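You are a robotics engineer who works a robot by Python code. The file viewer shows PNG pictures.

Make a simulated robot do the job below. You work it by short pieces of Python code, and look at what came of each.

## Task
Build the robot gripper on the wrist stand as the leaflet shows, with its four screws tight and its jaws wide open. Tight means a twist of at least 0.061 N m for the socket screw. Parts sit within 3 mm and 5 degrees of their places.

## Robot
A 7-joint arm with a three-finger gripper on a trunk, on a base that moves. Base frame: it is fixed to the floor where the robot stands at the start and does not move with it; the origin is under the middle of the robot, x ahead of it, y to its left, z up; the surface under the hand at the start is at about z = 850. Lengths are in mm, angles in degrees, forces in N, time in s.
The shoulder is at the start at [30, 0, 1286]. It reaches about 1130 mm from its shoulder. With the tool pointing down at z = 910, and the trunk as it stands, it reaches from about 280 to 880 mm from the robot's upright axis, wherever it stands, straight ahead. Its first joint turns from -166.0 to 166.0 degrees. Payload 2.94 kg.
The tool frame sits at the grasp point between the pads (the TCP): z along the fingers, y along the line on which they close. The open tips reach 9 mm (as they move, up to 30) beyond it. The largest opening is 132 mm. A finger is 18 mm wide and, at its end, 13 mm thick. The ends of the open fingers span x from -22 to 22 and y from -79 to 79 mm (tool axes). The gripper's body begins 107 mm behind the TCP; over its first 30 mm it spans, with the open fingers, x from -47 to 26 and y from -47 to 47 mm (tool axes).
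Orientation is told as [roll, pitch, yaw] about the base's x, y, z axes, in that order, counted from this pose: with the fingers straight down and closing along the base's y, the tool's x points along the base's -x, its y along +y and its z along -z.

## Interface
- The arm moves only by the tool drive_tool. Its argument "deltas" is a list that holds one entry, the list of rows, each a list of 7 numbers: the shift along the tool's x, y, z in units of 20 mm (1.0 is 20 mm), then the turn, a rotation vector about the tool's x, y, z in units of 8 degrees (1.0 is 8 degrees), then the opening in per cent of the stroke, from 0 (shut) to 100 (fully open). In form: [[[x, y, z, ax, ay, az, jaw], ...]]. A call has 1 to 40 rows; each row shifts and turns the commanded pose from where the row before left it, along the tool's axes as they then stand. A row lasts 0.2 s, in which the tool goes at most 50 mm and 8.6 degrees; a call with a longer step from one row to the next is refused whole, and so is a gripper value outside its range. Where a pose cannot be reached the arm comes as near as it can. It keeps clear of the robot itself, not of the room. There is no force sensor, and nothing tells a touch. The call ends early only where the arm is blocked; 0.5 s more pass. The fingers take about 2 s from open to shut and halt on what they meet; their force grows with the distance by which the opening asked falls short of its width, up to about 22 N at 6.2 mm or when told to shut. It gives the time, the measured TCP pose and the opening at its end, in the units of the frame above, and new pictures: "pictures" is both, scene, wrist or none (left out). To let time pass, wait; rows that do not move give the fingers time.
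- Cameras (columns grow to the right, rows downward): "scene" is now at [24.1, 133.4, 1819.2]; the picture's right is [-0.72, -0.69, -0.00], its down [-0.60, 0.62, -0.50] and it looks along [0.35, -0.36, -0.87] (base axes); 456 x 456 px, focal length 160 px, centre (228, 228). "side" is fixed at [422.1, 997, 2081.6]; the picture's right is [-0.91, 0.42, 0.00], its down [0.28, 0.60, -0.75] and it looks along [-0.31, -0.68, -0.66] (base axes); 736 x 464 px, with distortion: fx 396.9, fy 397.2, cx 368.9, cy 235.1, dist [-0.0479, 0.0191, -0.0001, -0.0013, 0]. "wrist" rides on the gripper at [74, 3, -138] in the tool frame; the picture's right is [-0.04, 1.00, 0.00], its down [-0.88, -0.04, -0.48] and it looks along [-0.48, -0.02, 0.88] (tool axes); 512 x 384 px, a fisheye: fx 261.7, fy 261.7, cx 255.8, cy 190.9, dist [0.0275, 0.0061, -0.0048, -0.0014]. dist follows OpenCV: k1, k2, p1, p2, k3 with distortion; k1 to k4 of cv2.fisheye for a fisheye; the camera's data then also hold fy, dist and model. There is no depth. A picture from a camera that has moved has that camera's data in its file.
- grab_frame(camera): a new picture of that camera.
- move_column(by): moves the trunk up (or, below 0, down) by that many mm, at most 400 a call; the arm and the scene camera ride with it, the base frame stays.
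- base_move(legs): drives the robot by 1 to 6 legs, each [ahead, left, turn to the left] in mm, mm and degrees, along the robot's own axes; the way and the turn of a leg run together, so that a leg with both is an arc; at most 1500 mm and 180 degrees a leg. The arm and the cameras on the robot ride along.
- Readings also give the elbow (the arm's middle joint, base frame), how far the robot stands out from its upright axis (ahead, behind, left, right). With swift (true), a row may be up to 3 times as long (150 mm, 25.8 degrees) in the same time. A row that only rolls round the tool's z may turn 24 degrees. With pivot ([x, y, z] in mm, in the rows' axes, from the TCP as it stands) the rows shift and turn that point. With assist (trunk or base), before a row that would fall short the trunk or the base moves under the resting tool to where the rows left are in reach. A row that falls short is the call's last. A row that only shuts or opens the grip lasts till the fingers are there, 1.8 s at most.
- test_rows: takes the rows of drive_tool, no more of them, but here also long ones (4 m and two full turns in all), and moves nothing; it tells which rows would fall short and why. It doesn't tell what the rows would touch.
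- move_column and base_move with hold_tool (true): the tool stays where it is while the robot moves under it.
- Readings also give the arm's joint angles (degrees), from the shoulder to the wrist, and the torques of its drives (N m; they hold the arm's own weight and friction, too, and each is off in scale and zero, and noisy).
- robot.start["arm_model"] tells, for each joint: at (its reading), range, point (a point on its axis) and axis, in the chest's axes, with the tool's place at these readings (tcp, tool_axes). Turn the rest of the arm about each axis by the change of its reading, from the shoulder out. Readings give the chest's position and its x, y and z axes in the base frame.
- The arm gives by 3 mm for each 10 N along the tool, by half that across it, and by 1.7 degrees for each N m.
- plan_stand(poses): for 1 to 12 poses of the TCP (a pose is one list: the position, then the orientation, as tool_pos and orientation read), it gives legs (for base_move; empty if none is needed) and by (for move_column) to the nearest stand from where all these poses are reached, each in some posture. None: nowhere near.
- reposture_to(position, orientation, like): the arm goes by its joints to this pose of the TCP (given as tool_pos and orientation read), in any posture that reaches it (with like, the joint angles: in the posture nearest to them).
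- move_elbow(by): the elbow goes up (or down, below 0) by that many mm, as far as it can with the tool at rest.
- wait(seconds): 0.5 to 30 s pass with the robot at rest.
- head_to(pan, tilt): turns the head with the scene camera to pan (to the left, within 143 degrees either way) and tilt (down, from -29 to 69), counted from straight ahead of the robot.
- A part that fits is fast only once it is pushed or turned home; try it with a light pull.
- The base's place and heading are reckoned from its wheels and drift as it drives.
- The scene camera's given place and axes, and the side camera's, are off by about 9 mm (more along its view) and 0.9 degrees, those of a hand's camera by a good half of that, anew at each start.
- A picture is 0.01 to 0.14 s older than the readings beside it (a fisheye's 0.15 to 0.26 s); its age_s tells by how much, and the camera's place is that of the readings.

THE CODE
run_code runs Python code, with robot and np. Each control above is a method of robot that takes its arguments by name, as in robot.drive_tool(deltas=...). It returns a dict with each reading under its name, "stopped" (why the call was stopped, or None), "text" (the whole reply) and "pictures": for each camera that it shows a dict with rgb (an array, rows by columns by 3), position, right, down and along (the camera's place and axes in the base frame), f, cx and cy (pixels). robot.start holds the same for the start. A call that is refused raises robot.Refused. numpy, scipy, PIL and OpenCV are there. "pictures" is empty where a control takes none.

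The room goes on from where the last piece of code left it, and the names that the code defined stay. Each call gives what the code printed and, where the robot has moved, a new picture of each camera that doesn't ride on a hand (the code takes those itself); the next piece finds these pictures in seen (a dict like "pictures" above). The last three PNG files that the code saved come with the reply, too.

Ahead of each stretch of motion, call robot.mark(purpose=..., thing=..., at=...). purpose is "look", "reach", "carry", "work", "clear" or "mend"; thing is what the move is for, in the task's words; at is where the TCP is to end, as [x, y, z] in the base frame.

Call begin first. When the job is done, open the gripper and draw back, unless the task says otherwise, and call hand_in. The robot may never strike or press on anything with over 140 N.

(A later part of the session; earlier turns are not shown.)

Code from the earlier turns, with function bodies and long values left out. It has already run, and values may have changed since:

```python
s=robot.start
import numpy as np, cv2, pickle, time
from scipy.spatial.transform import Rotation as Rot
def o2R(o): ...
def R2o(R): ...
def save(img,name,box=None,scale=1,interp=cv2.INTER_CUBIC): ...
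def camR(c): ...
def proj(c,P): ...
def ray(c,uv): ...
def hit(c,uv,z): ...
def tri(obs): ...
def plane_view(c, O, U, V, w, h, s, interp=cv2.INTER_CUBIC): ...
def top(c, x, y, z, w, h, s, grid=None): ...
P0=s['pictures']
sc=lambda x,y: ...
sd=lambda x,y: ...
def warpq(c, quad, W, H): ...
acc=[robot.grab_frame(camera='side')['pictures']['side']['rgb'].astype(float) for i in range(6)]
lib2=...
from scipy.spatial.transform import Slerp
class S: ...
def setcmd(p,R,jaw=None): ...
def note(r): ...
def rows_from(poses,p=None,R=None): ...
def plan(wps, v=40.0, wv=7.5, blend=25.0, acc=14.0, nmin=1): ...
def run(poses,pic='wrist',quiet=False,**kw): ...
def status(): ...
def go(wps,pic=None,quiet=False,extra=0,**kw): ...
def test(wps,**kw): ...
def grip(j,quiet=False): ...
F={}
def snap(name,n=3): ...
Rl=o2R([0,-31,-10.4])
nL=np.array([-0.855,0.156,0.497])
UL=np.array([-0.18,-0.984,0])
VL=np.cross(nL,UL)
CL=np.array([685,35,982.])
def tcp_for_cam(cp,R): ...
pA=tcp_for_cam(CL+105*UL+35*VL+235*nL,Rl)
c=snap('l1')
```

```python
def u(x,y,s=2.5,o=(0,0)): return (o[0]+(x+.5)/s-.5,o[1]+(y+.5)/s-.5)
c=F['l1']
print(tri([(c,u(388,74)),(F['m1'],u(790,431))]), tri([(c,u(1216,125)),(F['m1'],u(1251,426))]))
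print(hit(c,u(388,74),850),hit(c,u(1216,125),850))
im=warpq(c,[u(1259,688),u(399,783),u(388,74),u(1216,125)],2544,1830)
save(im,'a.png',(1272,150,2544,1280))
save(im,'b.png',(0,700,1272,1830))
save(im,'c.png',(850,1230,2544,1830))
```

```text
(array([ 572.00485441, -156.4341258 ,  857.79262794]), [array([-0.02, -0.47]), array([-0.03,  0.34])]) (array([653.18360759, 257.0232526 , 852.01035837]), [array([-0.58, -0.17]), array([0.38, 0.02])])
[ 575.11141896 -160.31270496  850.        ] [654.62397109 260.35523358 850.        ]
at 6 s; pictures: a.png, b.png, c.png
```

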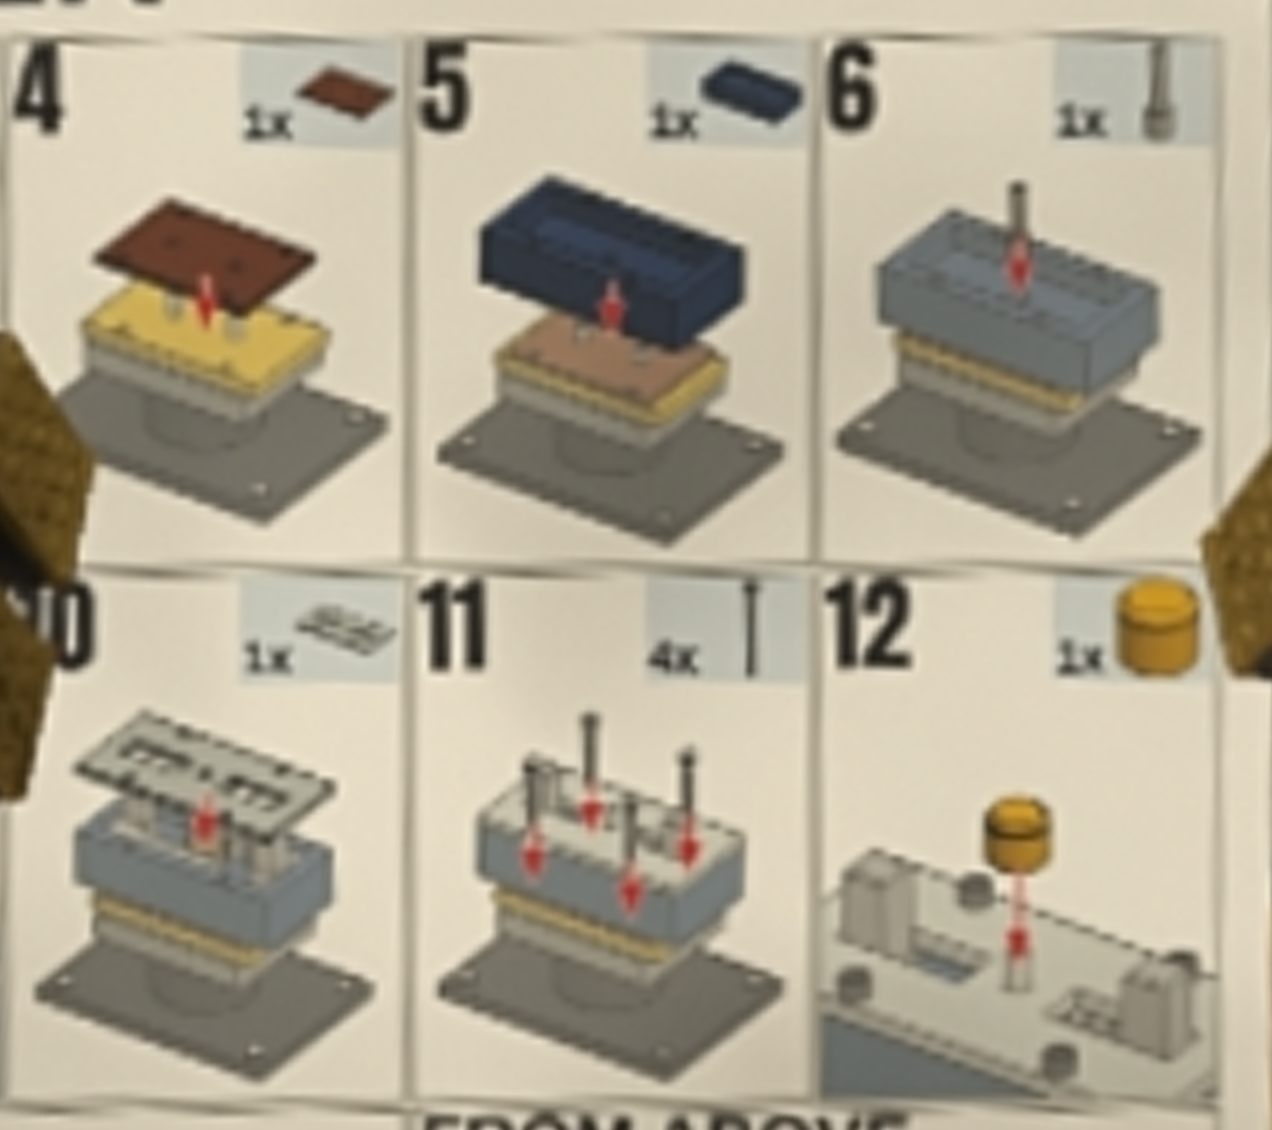

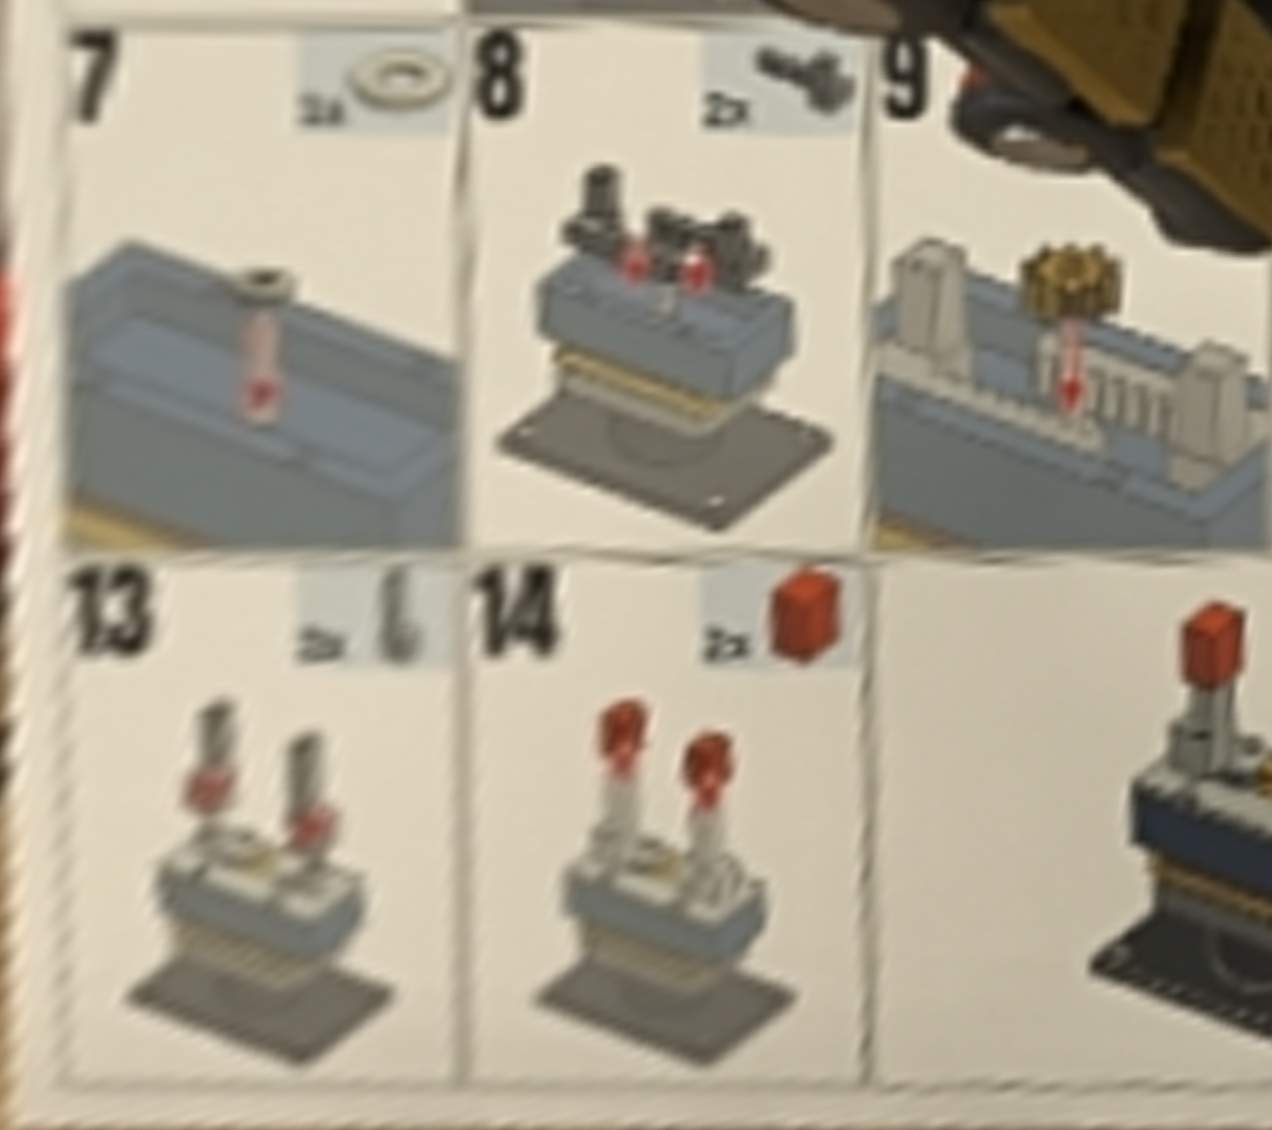

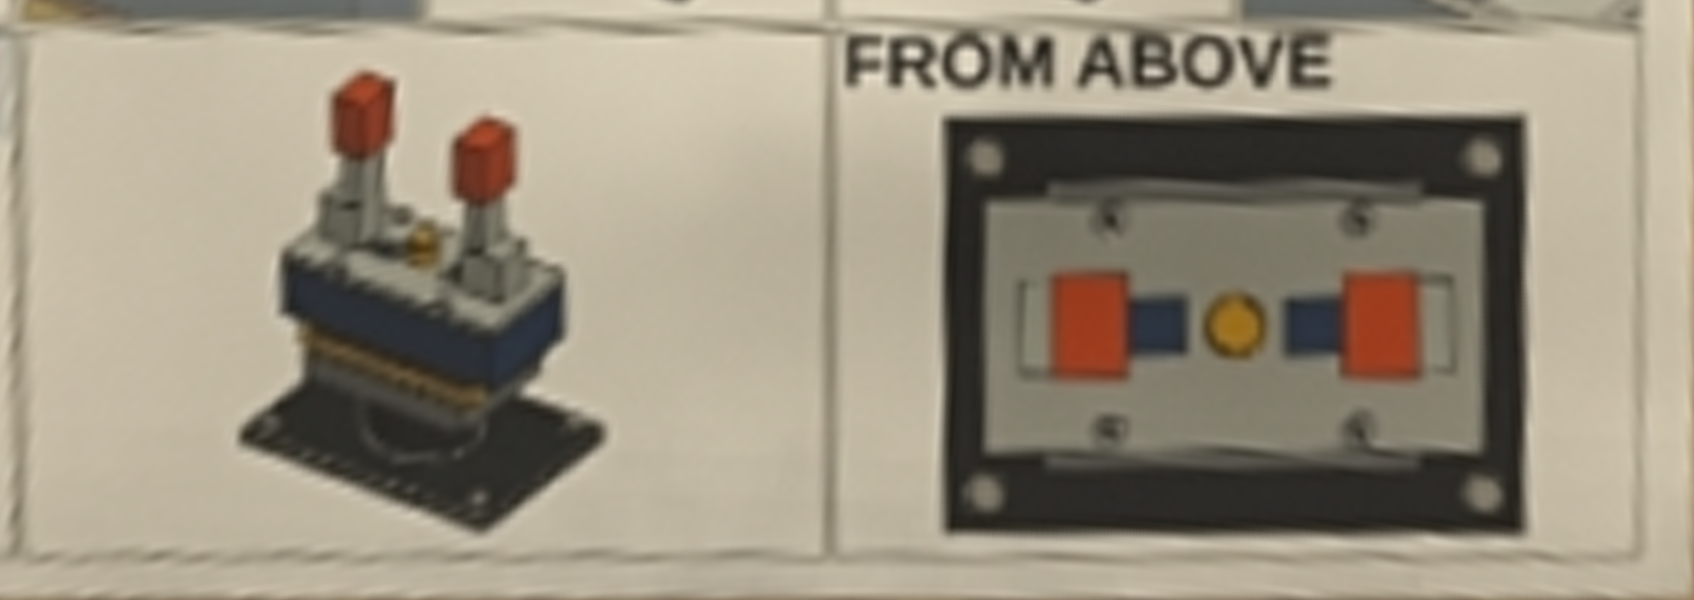

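```python
from scipy.optimize import least_squares
c=F['l1']; m=F['m1']
def lp(x):
    R=Rot.from_rotvec(x[3:6]).as_matrix(); U=R@UL; V=R@VL/np.linalg.norm(VL); w,h=x[6:8]
    return np.array([x[:3]-U*w/2+V*h/2,x[:3]+U*w/2+V*h/2,x[:3]+U*w/2-V*h/2,x[:3]-U*w/2-V*h/2]),U,V
def res(x):
    Q,_,_=lp(x)
    return np.r_[(proj(c,Q)-np.array([u(1259,688),u(399,783),u(388,74),u(1216,125)])).ravel(),(proj(m,Q[2:])-np.array([u(790,431),u(1251,426)])).ravel()]
o=least_squares(res,np.r_[CL,0,0,0,424,300]); Q,UL,VL=lp(o.x); CL=o.x[:3]; nL=np.cross(UL,VL)
print(o.x,np.round(o.fun,1),Q,nL)
tips=np.array([[x,y,z] for x in(-22,22) for y in(-79,79) for z in(9,-40,-80)]+[[x,y,-107] for x in(-47,26) for y in(-47,47)])
print('clear now',((S.mp+tips@S.mR.T-CL)@nL).min())
Rl2=o2R([0,-24,-10.8])
pB=tcp_for_cam(CL-105*UL+30*VL+205*nL,Rl2); print(pB,((pB+tips@Rl2.T-CL)@nL).min())
test([(pB,Rl2)])
```

```text
[ 6.86803692e+02  3.62690101e+01  9.84846683e+02 -5.46879249e-03
  1.03688767e-02 -9.01293437e-03  4.19873060e+02  2.99959173e+02] [-0.2 -0.2 -0.2  0.2  0.3 -0.3 -0.2 -0.2 -0.2  0.5  0.7  0. ] [[ 800.90695477  229.14103952 1112.8191827 ]
 [ 721.62504614 -183.3078027  1115.87962401]
 [ 572.70042879 -156.60301939  856.87418316]
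 [ 651.98233741  255.84582283  853.81374185]] [-0.84755215  0.1666621   0.50451471]
clear now 59.63284039376039
[ 668.75470118  144.77535268 1017.4401649 ] 29.283030636720575
every row is in reach
at 6 s; pictures: scene, side
```

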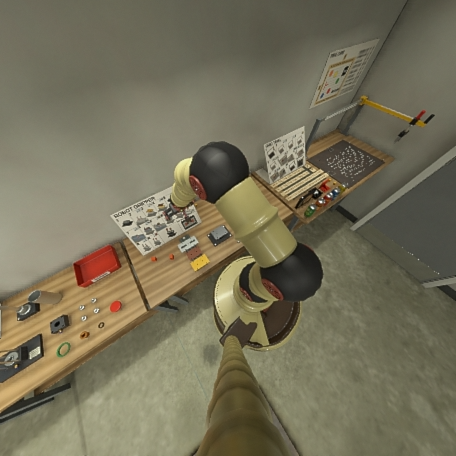

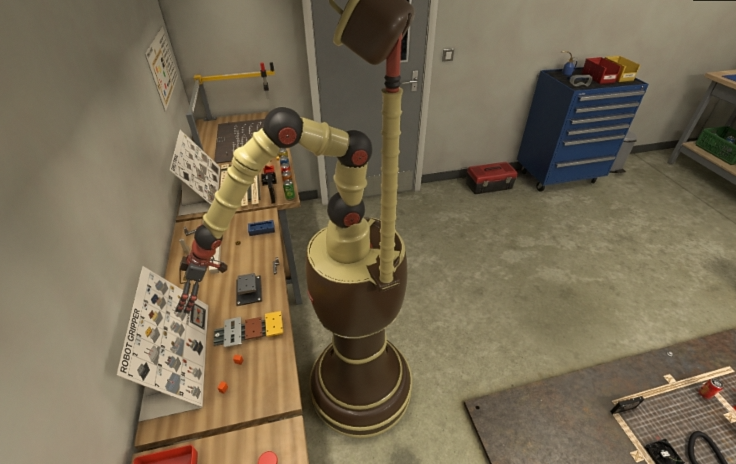

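```python
robot.mark(purpose='look',thing='leaflet',at=list(pB))
go([(pB,Rl2)],v=35)
c=snap('l2',5); 
ql=proj(c,Q); print(ql)
save(c['rgb'],'a.png',None,2.5)
im=plane_view(c,CL-105*UL,UL,-VL,215,300,6,cv2.INTER_LANCZOS4)
save(im,'b.png',(0,150,1290,1280))
save(im,'c.png',(0,1200,1290,1800))
```

```text
t 8.3 pos [669.0, 146.8, 1017.3] ori [0.0, -24.2, -10.7] w 132.1 err [ 0.2  2.  -0.1] [-0.04 -0.2   0.1 ] 
  q [-17.3, 4.5, 60.6, 72.0, -28.9, 23.7, 52.7] tq [0.85, -26.67, -23.71, -11.49, -0.1, -0.85, 0.08] chest z 1260.1
[[383.03631248 349.2321956 ]
 [  2.28017728 321.15608206]
 [ 13.75674171  84.72161173]
 [355.13930833  36.50927894]]
at 8 s; pictures: scene, side, a.png, b.png, c.png
```

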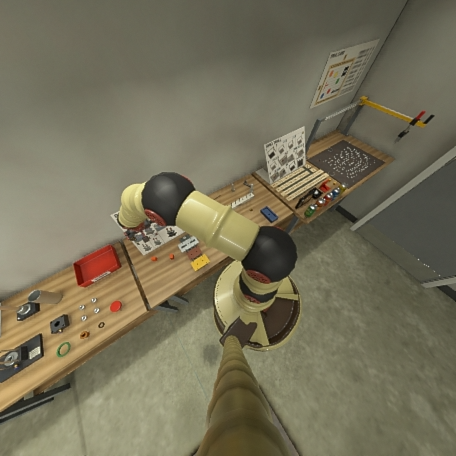

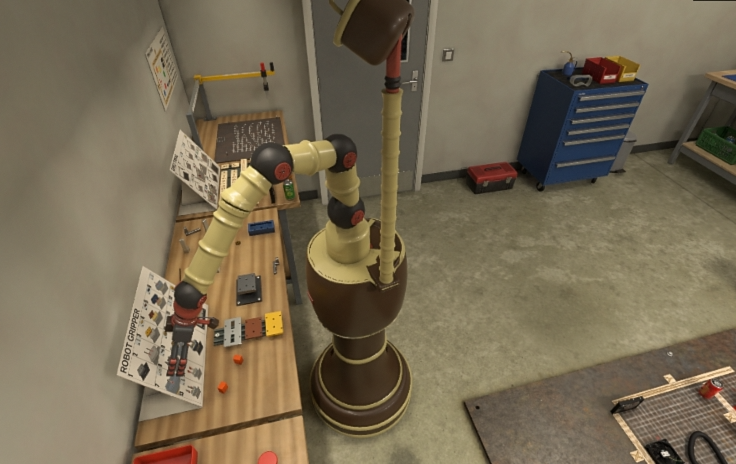

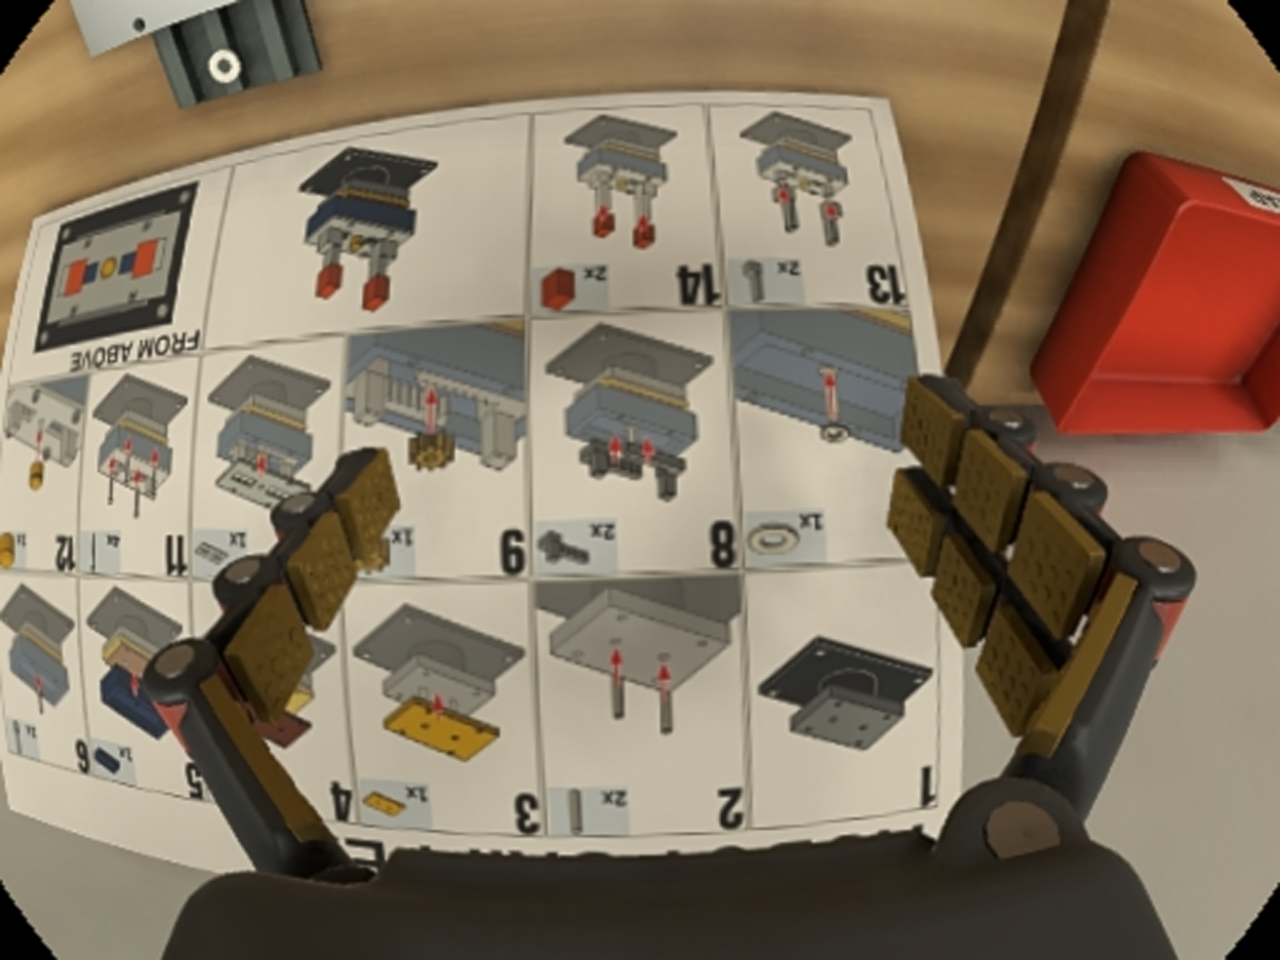

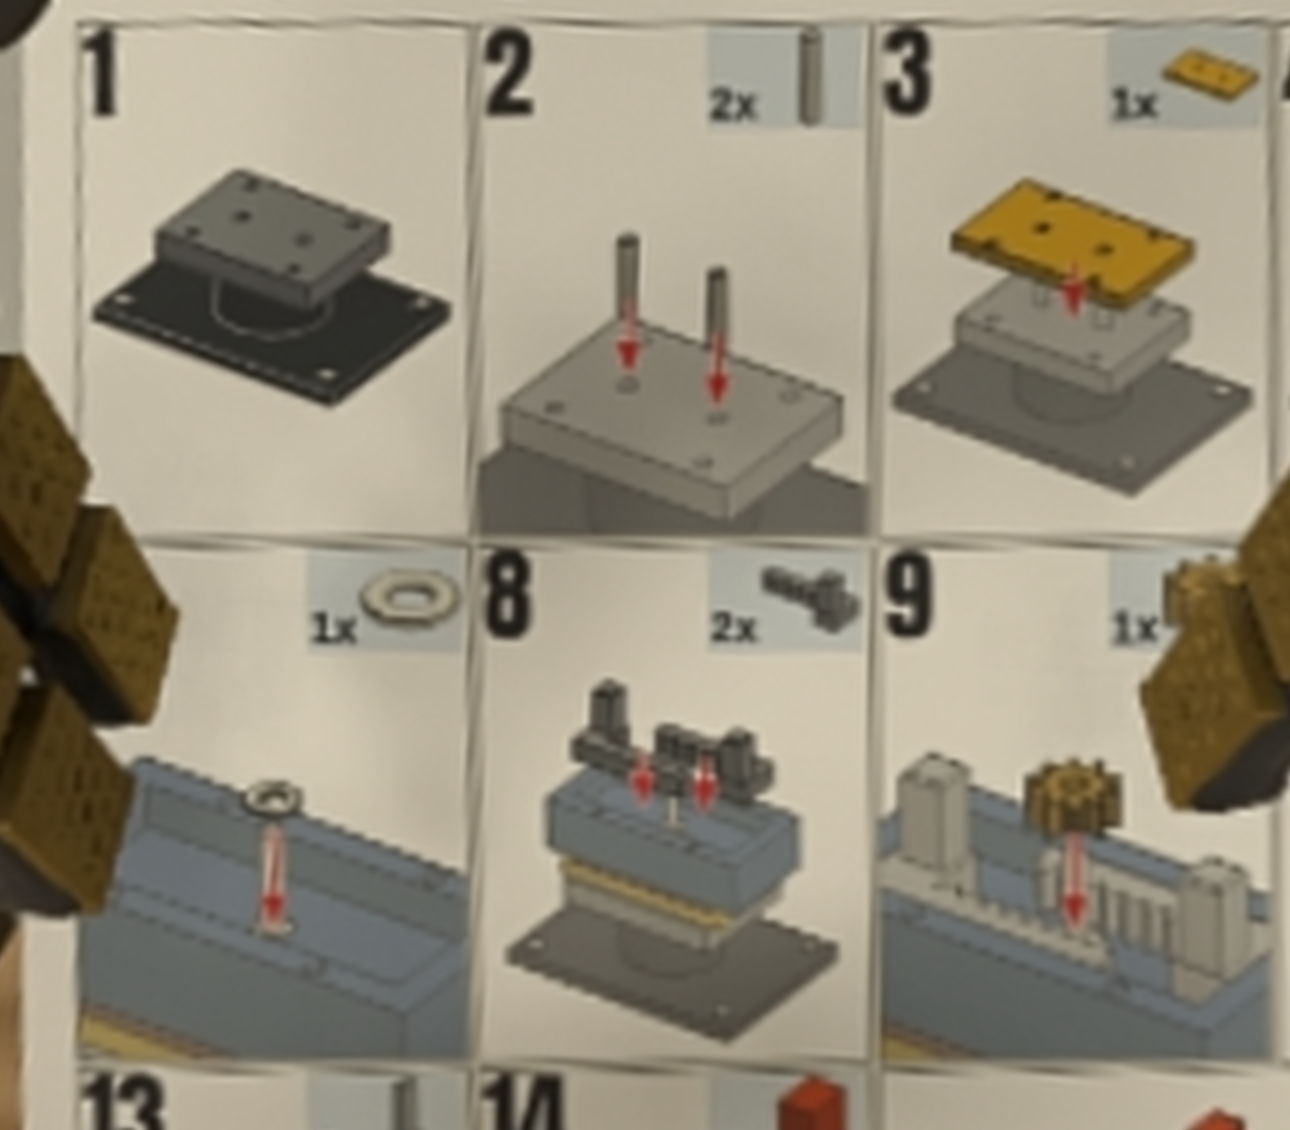

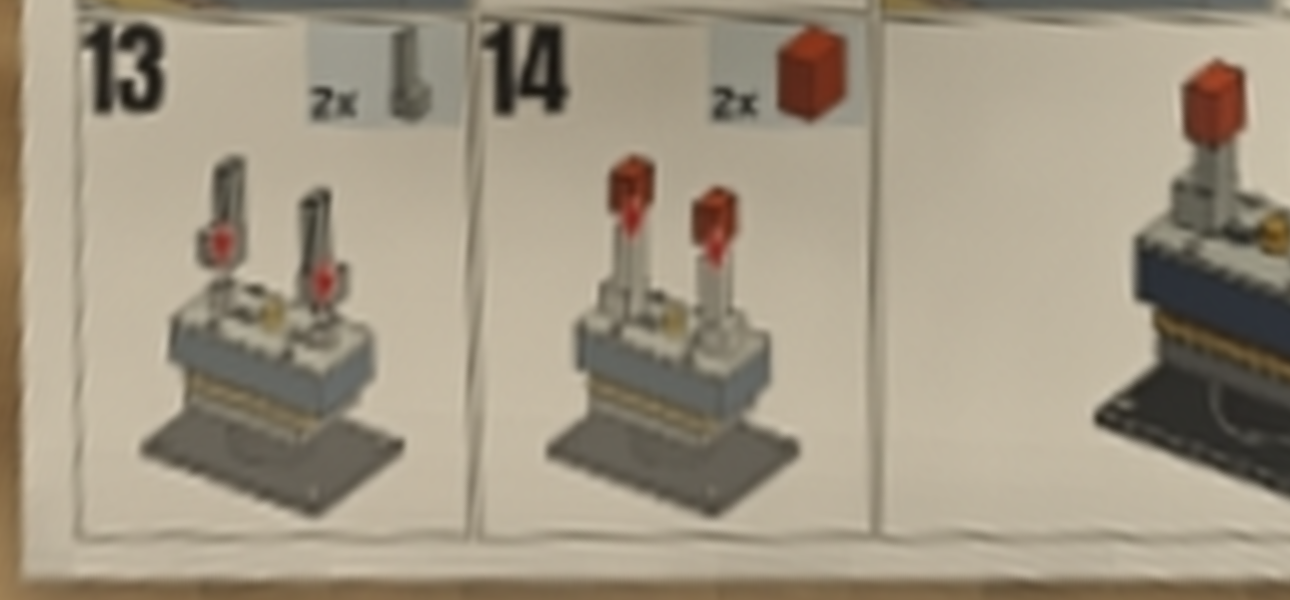

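```python
RB=o2R([0,0,-10.8])
robot.mark(purpose='reach',thing='dowel pin',at=[500,-495,960])
go([([525,20,985],RB,60)])
c=snap('m2'); save(c['rgb'],'a.png',None,2.5)
go([([470,-185,985],RB,3)],v=30)
c=snap('m3'); save(c['rgb'],'b.png',None,2.5)
```

```text
t 10.1 pos [525.6, 20.9, 986.0] ori [0.4, -0.2, -10.7] w 78.7 err [0.6 0.9 1. ] [ 0.36 -0.27  0.1 ] 
  q [-2.1, 3.0, 54.7, 88.0, 0.5, 33.8, 12.3] tq [-0.87, -22.79, -21.14, -10.04, -0.05, -0.1, -0.03] chest z 1266.6
t 12.9 pos [468.8, -184.7, 987.7] ori [0.3, -0.1, -10.7] w 4.0 err [-1.2  0.3  2.7] [ 0.28 -0.15  0.1 ] 
  q [23.0, 1.9, 54.9, 91.1, 0.5, 31.8, -12.8] tq [0.0, -22.93, -20.48, -9.23, -0.17, 0.06, 0.09] chest z 1272.6
at 13 s; pictures: scene, side, a.png, b.png
```

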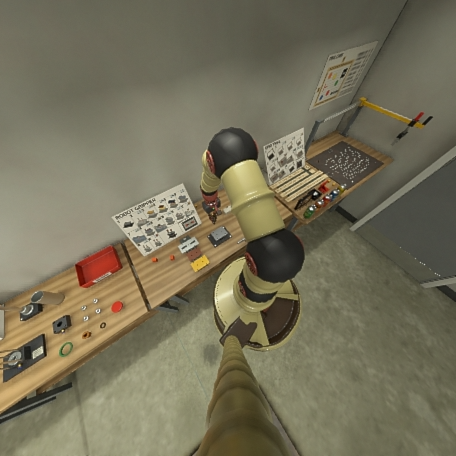

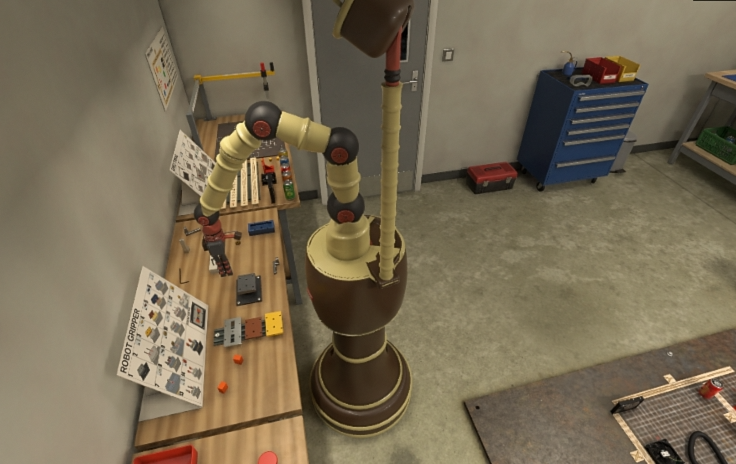

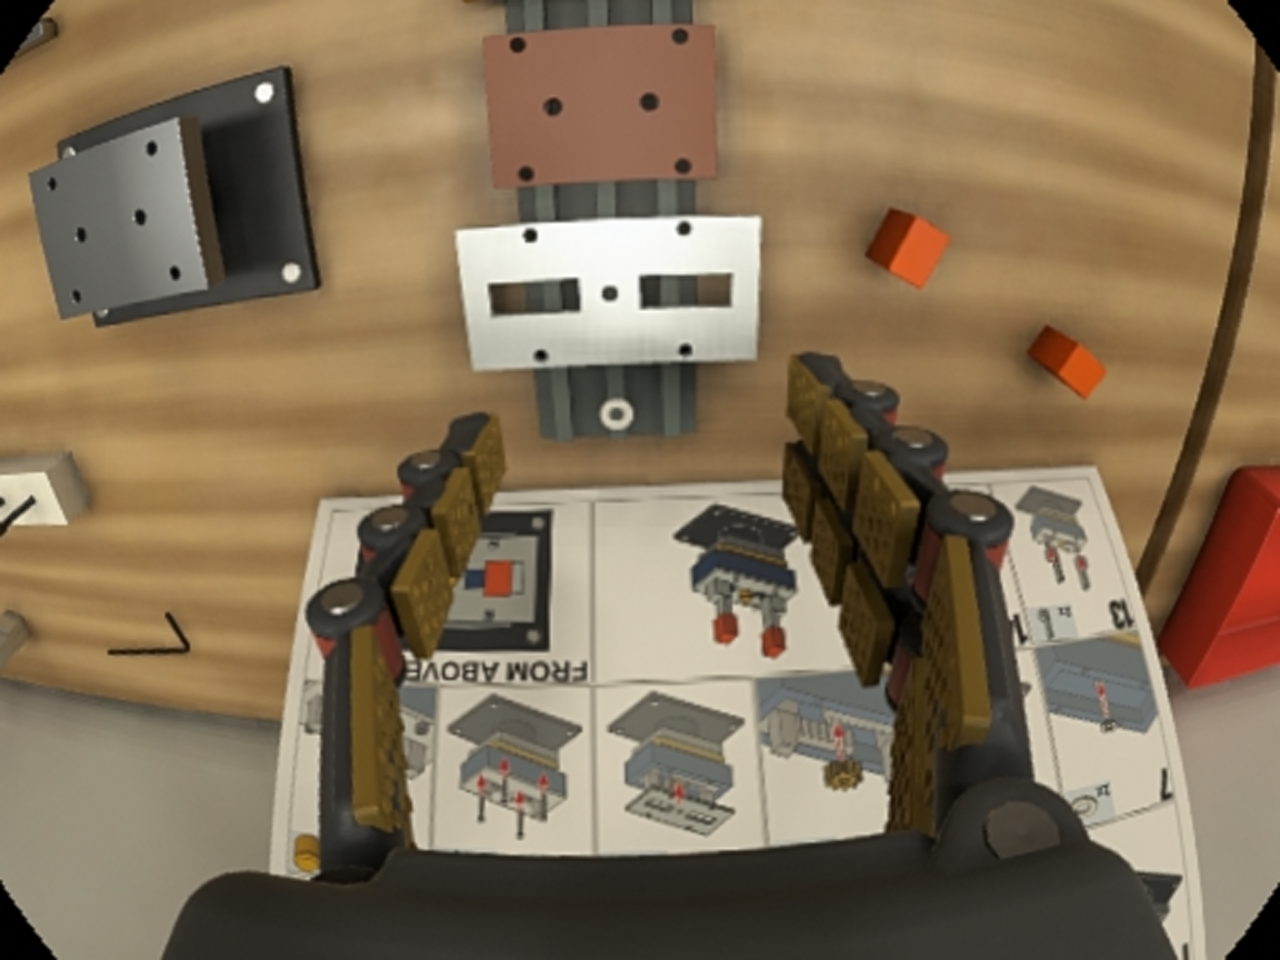

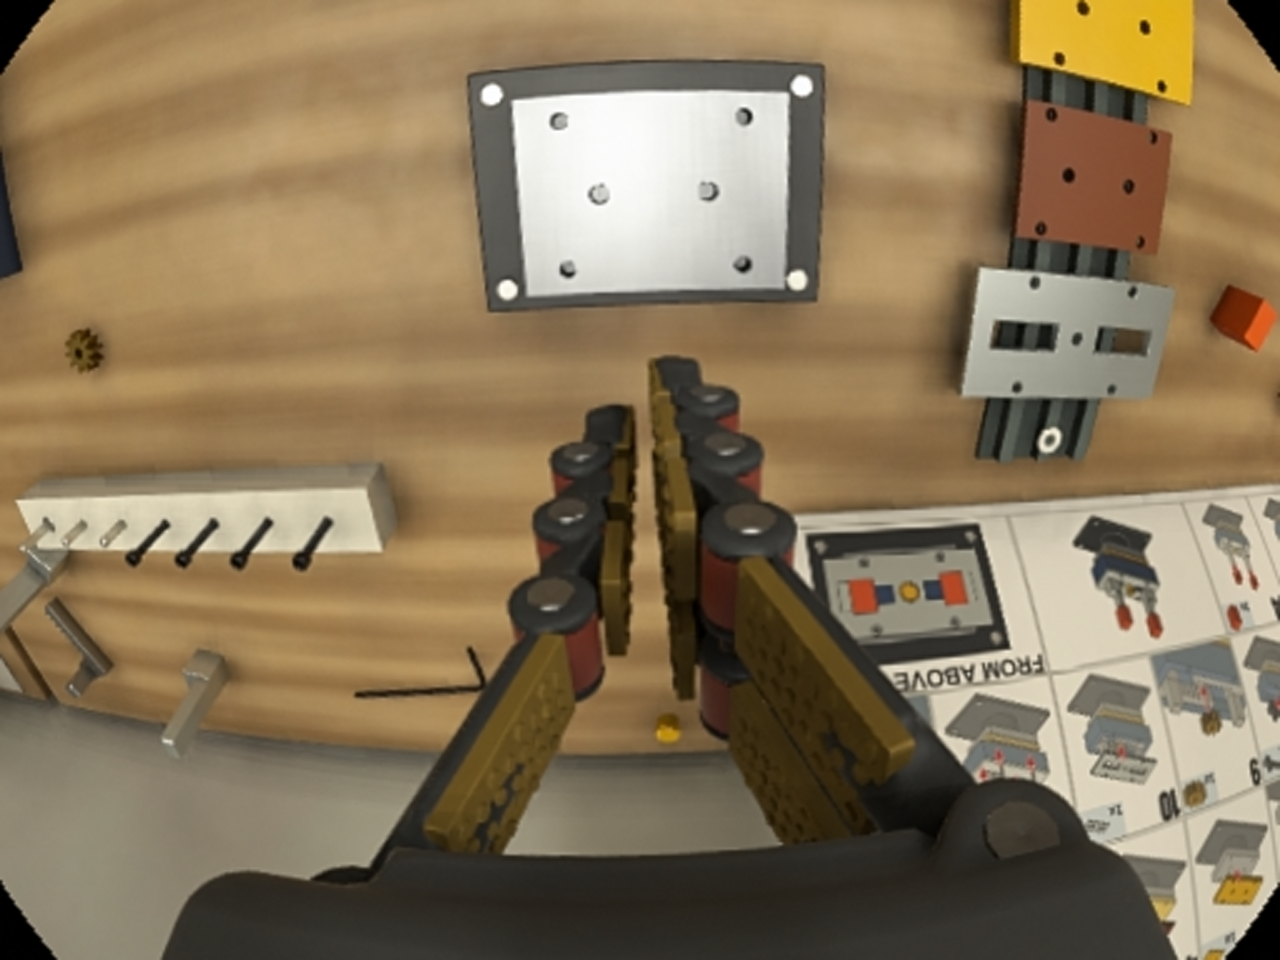

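```python
def toolcam(c):
    d=dict(c); R=c['tR']; d['position']=R.T@(c['position']-c['tp'])
    for k in('right','down','along'): d[k]=R.T@c[k]
    return d
for k in F: 
    d=toolcam(F[k]); print(k,np.round(d['position'],2),np.round(d['along'],4),np.round(d['right'],4))
def gam(im,g=0.6): return (255*(im/255.)**g).astype(np.uint8)
def gridim(im,u0,v0,s,step=10,du=1,dv=1):
    im=im.copy(); h,w=im.shape[:2]
    for a in np.arange(-200,200,step):
        px=int(round((a-u0)*du*s+w/2)); py=int(round((a-v0)*dv*s+h/2))
        if 0<=px<w: cv2.line(im,(px,0),(px,8),(255,255,0),1); cv2.putText(im,'%g'%a,(px-8,20),0,0.4,(255,255,0),1)
        if 0<=py<h: cv2.line(im,(0,py),(8,py),(255,255,0),1); cv2.putText(im,'%g'%a,(10,py+4),0,0.4,(255,255,0),1)
        for b in np.arange(-200,200,step):
            py2=int(round((b-v0)*dv*s+h/2))
            if 0<=px<w and 0<=py2<h: cv2.drawMarker(im,(px,py2),(0,255,255),cv2.MARKER_CROSS,5,1)
    return im
ims=[]
for k,w in(('l2',132.1),('m2',78.7)):
    d=toolcam(F[k]); row=[]
    for sg in(-1,1):
        row.append(gridim(gam(plane_view(d,[0,sg*w/2,-15],[1,0,0],[0,0,1],70,100,6)),0,-15,6))
    ims.append(np.hstack(row))
save(np.hstack(ims),'a.png')
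save(gam(F['m3']['rgb']),'b.png',(190,130,330,300),7)
```

```text
start [  74.34    3.34 -137.66] [-0.476  -0.0209  0.8791] [-4.310e-02  9.991e-01  6.000e-04]
m1 [  73.47    4.23 -138.41] [-0.4747 -0.0203  0.8799] [-4.100e-02  9.991e-01  9.000e-04]
l1 [  74.47    3.65 -138.1 ] [-0.4746 -0.0201  0.8799] [-4.110e-02  9.991e-01  6.000e-04]
l2 [  74.22    1.98 -139.15] [-0.4753 -0.0213  0.8795] [-0.043   0.9991  0.001 ]
m2 [  74.16    3.35 -139.04] [-0.4755 -0.0223  0.8794] [-0.0423  0.9991  0.0023]
m3 [  73.57    3.57 -137.51] [-0.477  -0.0214  0.8786] [-0.0408  0.9991  0.0022]
at 13 s; pictures: a.png, b.png
```

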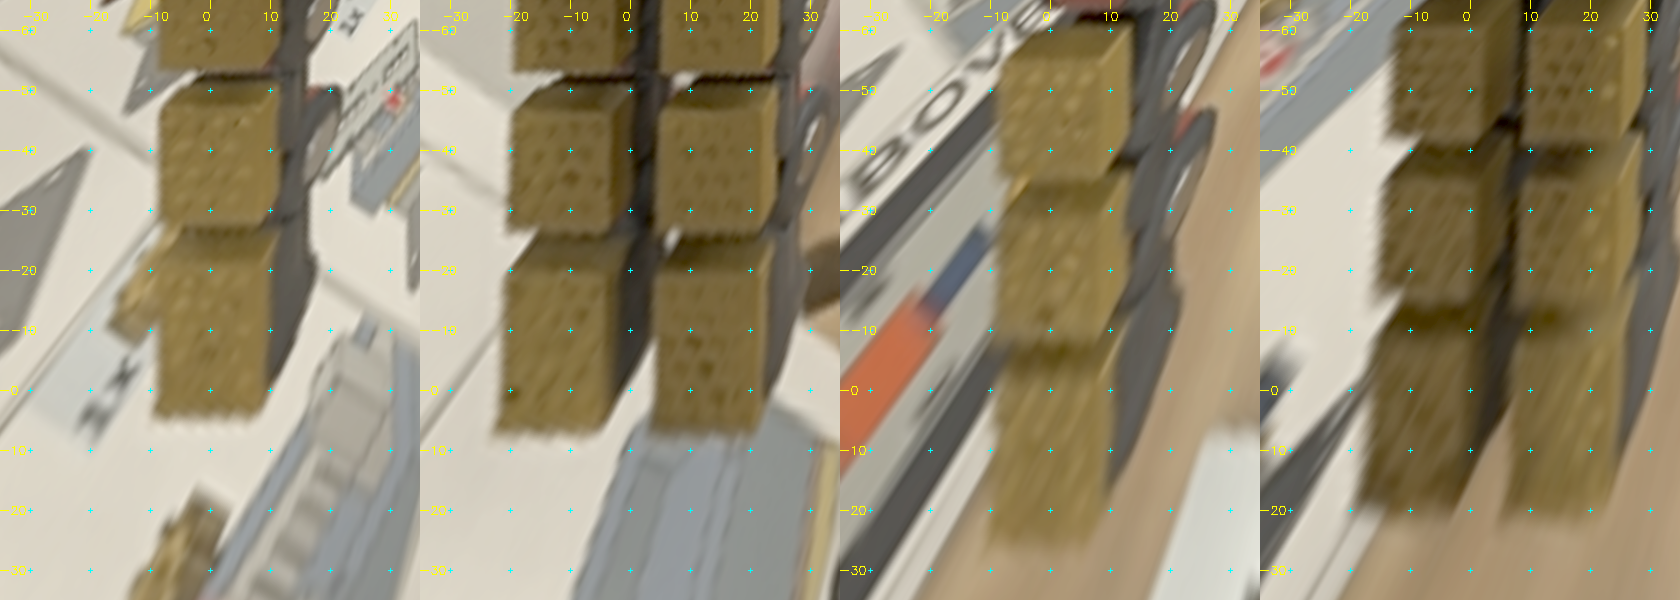

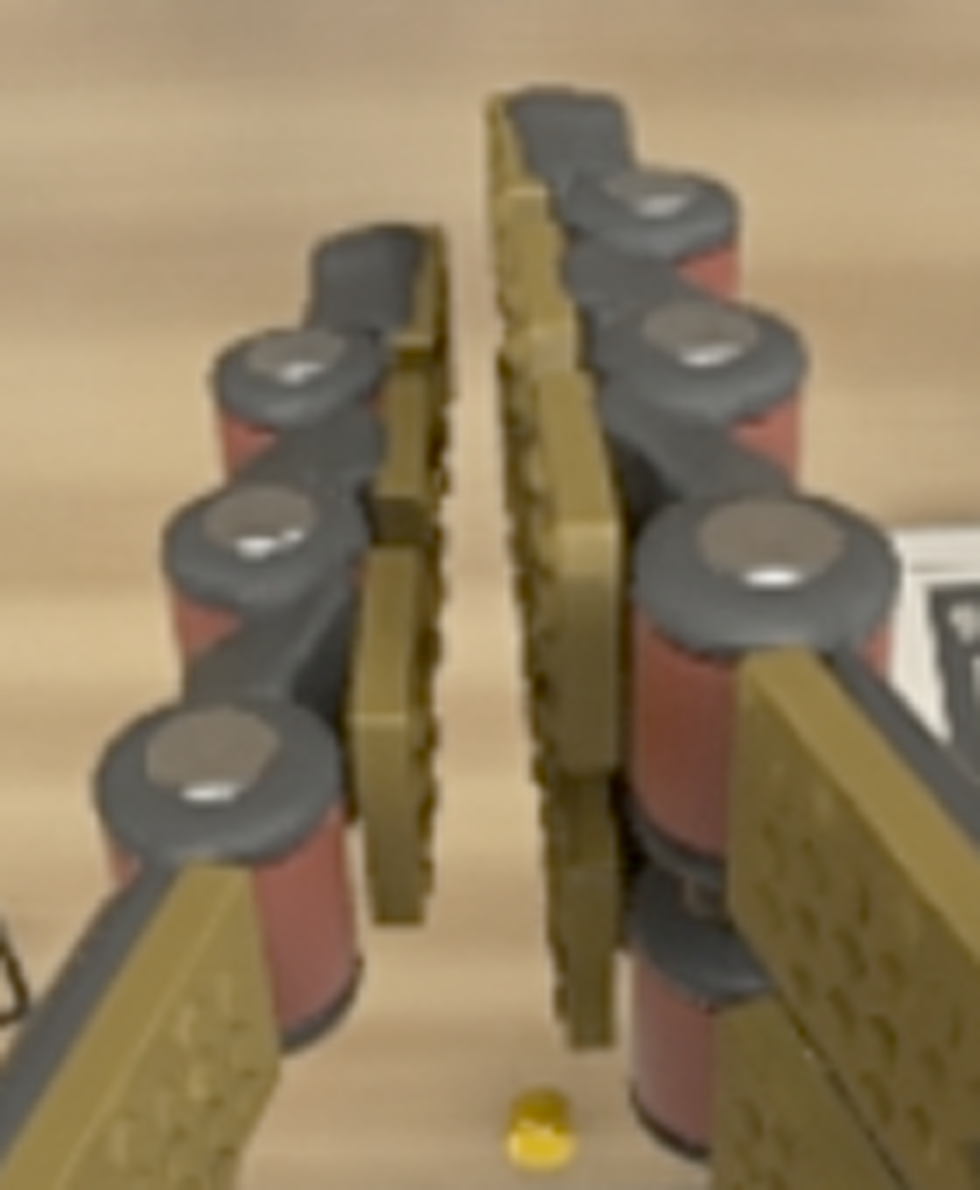

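```python
print(S.last['text'])
print(F['m3']['position'],F['m3']['along'])
for i in range(3):
    r=robot.wait(seconds=0.5); note(r); status()
    p=robot.grab_frame(camera='wrist')['pictures']['wrist']; print(p['position'],p['along'],S.mR.T@(p['position']-S.mp),S.mR.T@p['along'])
    g0=cv2.cvtColor(F['m3']['rgb'],cv2.COLOR_RGB2GRAY)[10:138,170:350].astype(np.float32); g1=cv2.cvtColor(p['rgb'],cv2.COLOR_RGB2GRAY)[10:138,170:350].astype(np.float32)
    print(cv2.findTransformECC(g0,g1,np.eye(2,3,dtype=np.float32),cv2.MOTION_TRANSLATION)[1][:,2])
```

```text
clock: 12.9
tool_pos: [468.8, -184.7, 987.7]
orientation: [0.3, -0.1, -10.7]
gripper_width: 4.0
joint angles: [23.0, 1.9, 54.9, 91.1, 0.5, 31.8, -12.8]
joint torques: [0.0, -22.93, -20.48, -9.23, -0.17, 0.06, 0.09]
elbow: [229.0, -84.5, 1585.6]
joints allow a turn about the tool's z of: [180.0, -160.0]
trunk travel left (down, up): [-339.0, 201.0]
robot x, y, heading: [2.0, -1.1, -0.2]
stands out: [533.0, 298.0, 270.0, 270.0]
chest position: [4.7, -1.5, 1272.6]
chest axes: [[1.0, -0.0001, -0.0037], [0.0001, 1.0, 0.0005], [0.0037, -0.0005, 1.0]]
head pan, tilt: [-46.1, 59.8]
[ 396.8 -168.2 1125.1] [ 0.4671 -0.1054 -0.8779]
t 13.4 pos [468.8, -184.8, 987.7] ori [0.3, -0.1, -10.7] w 4.0 err [-1.2  0.2  2.7] [ 0.28 -0.15  0.1 ] 
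  q [23.0, 1.9, 54.9, 91.1, 0.5, 31.8, -12.9] tq [0.06, -22.41, -19.98, -10.11, 0.11, -0.07, -0.06] chest z 1272.6
[ 396.8 -168.3 1125.1] [ 0.4671 -0.1051 -0.8779] [  73.57169997    3.5651707  -137.51183412] [-0.47695905 -0.02114852  0.8786351 ]
[-2.0776026  -0.08218611]
t 13.9 pos [468.8, -184.7, 987.7] ori [0.3, -0.1, -10.7] w 4.0 err [-1.2  0.3  2.7] [ 0.28 -0.15  0.1 ] 
  q [23.0, 1.9, 54.9, 91.1, 0.5, 31.8, -12.9] tq [0.57, -22.57, -20.31, -9.69, 0.02, -0.05, -0.03] chest z 1272.6
[ 396.8 -168.3 1125.1] [ 0.4671 -0.1051 -0.8779] [  73.55313333    3.46691059 -137.5123162 ] [-0.47695905 -0.02114852  0.8786351 ]
[-1.9881258  -0.08872066]
t 14.4 pos [468.8, -184.7, 987.7] ori [0.3, -0.1, -10.7] w 4.0 err [-1.2  0.3  2.7] [ 0.28 -0.15  0.1 ] 
  q [23.0, 1.9, 54.9, 91.1, 0.5, 31.8, -12.9] tq [0.47, -22.62, -20.06, -9.48, -0.06, 0.03, 0.07] chest z 1272.6
[ 396.8 -168.3 1125.1] [ 0.4671 -0.1051 -0.8779] [  73.55313333    3.46691059 -137.5123162 ] [-0.47695905 -0.02114852  0.8786351 ]
[-1.977456   -0.08930594]
at 14 s; pictures: scene, side
```

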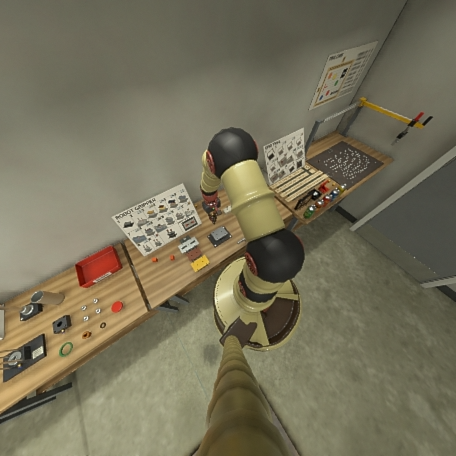

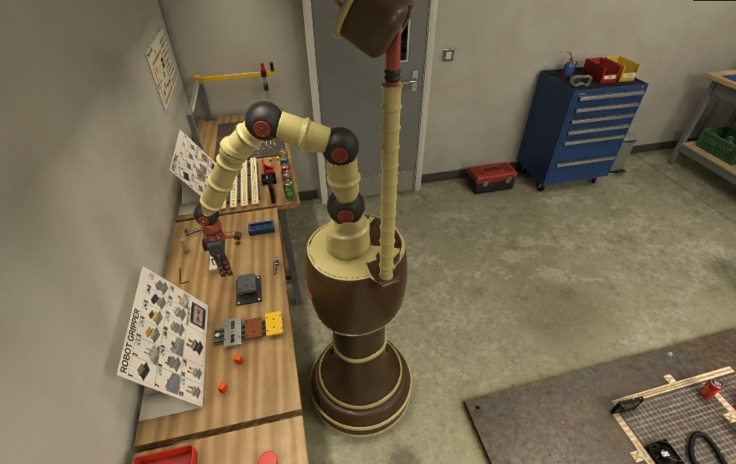

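```python
lib3=r'''
CAMP=np.array([74.0,3.3,-138.2]); 
_a=np.array([-0.4756,-0.0210,0.8794]); _r=np.array([-0.0419,0.9991,0.0012]); _r-=_a*(_a@_r)/(_a@_a); _a/=np.linalg.norm(_a); _r/=np.linalg.norm(_r)
CAMR=np.stack([_r,np.cross(_a,_r),_a],1)
def look(name,n=3,w=0.5):
    r=robot.wait(seconds=w); note(r); return snap(name,n)
def toolpose(c):
    # mean of the two noisy readings (tool pose, camera pose)
    Rc=Rot.from_matrix(camR(c)).as_matrix()@CAMR.T
    R=Rot.from_matrix(np.array([Rc,c['tR']])).mean().as_matrix()
    return (c['position']-R@CAMP+c['tp'])/2,R
def gam(im,g=0.6): return (255*(im/255.)**g).astype(np.uint8)
def crop(c,uv,r=30,s=8,g=1,marks=(),ticks=True):
    x0,y0=int(round(uv[0]))-r,int(round(uv[1]))-r
    M=np.float32([[1/s,0,x0+.5/s-.5],[0,1/s,y0+.5/s-.5]])
    im=cv2.warpAffine(c['rgb'],M,(2*r*s,2*r*s),flags=cv2.INTER_CUBIC|cv2.WARP_INVERSE_MAP)
    if g!=1: im=gam(im,g)
    im=np.ascontiguousarray(im)
    if ticks:
        for a in range((x0//10+1)*10,x0+2*r,10):
            px=int((a-x0+.5)*s); cv2.line(im,(px,0),(px,8),(255,255,0),1); cv2.putText(im,str(a),(px-12,20),0,0.4,(255,255,0),1)
        for a in range((y0//10+1)*10,y0+2*r,10):
            py=int((a-y0+.5)*s); cv2.line(im,(0,py),(8,py),(255,255,0),1); cv2.putText(im,str(a),(10,py+4),0,0.4,(255,255,0),1)
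    for m in marks:
        m=np.asarray(m,float); col=(0,255,255)
        q=np.round(((m-[x0,y0]+.5)*s-.5)*16).astype(np.int32)
        if m.ndim==1: cv2.circle(im,tuple(int(a) for a in q),24,(255,0,255),-1,cv2.LINE_AA,4)
        else: cv2.polylines(im,[q],False,col,1,cv2.LINE_AA,4)
    return im
'''
open('lib3.py','w').write(lib3); exec(lib3)
c=snap('m3')
st=F['start']; m1=F['m1']; m3=F['m3']
save(np.vstack([np.hstack([crop(st,(228,238),40,7),crop(m1,(85,180),40,7),crop(m3,(42,212),40,7)]),np.hstack([crop(st,(282,243),40,7),crop(m1,(150,180),40,7),crop(m3,(105,212),40,7)])]),'a.png')
save(np.hstack([crop(m1,(295,70),60,5),crop(F['m2'],(62,82),60,5),crop(m3,(258,76),60,5)]),'b.png')
```

```text
at 14 s; pictures: a.png, b.png
```

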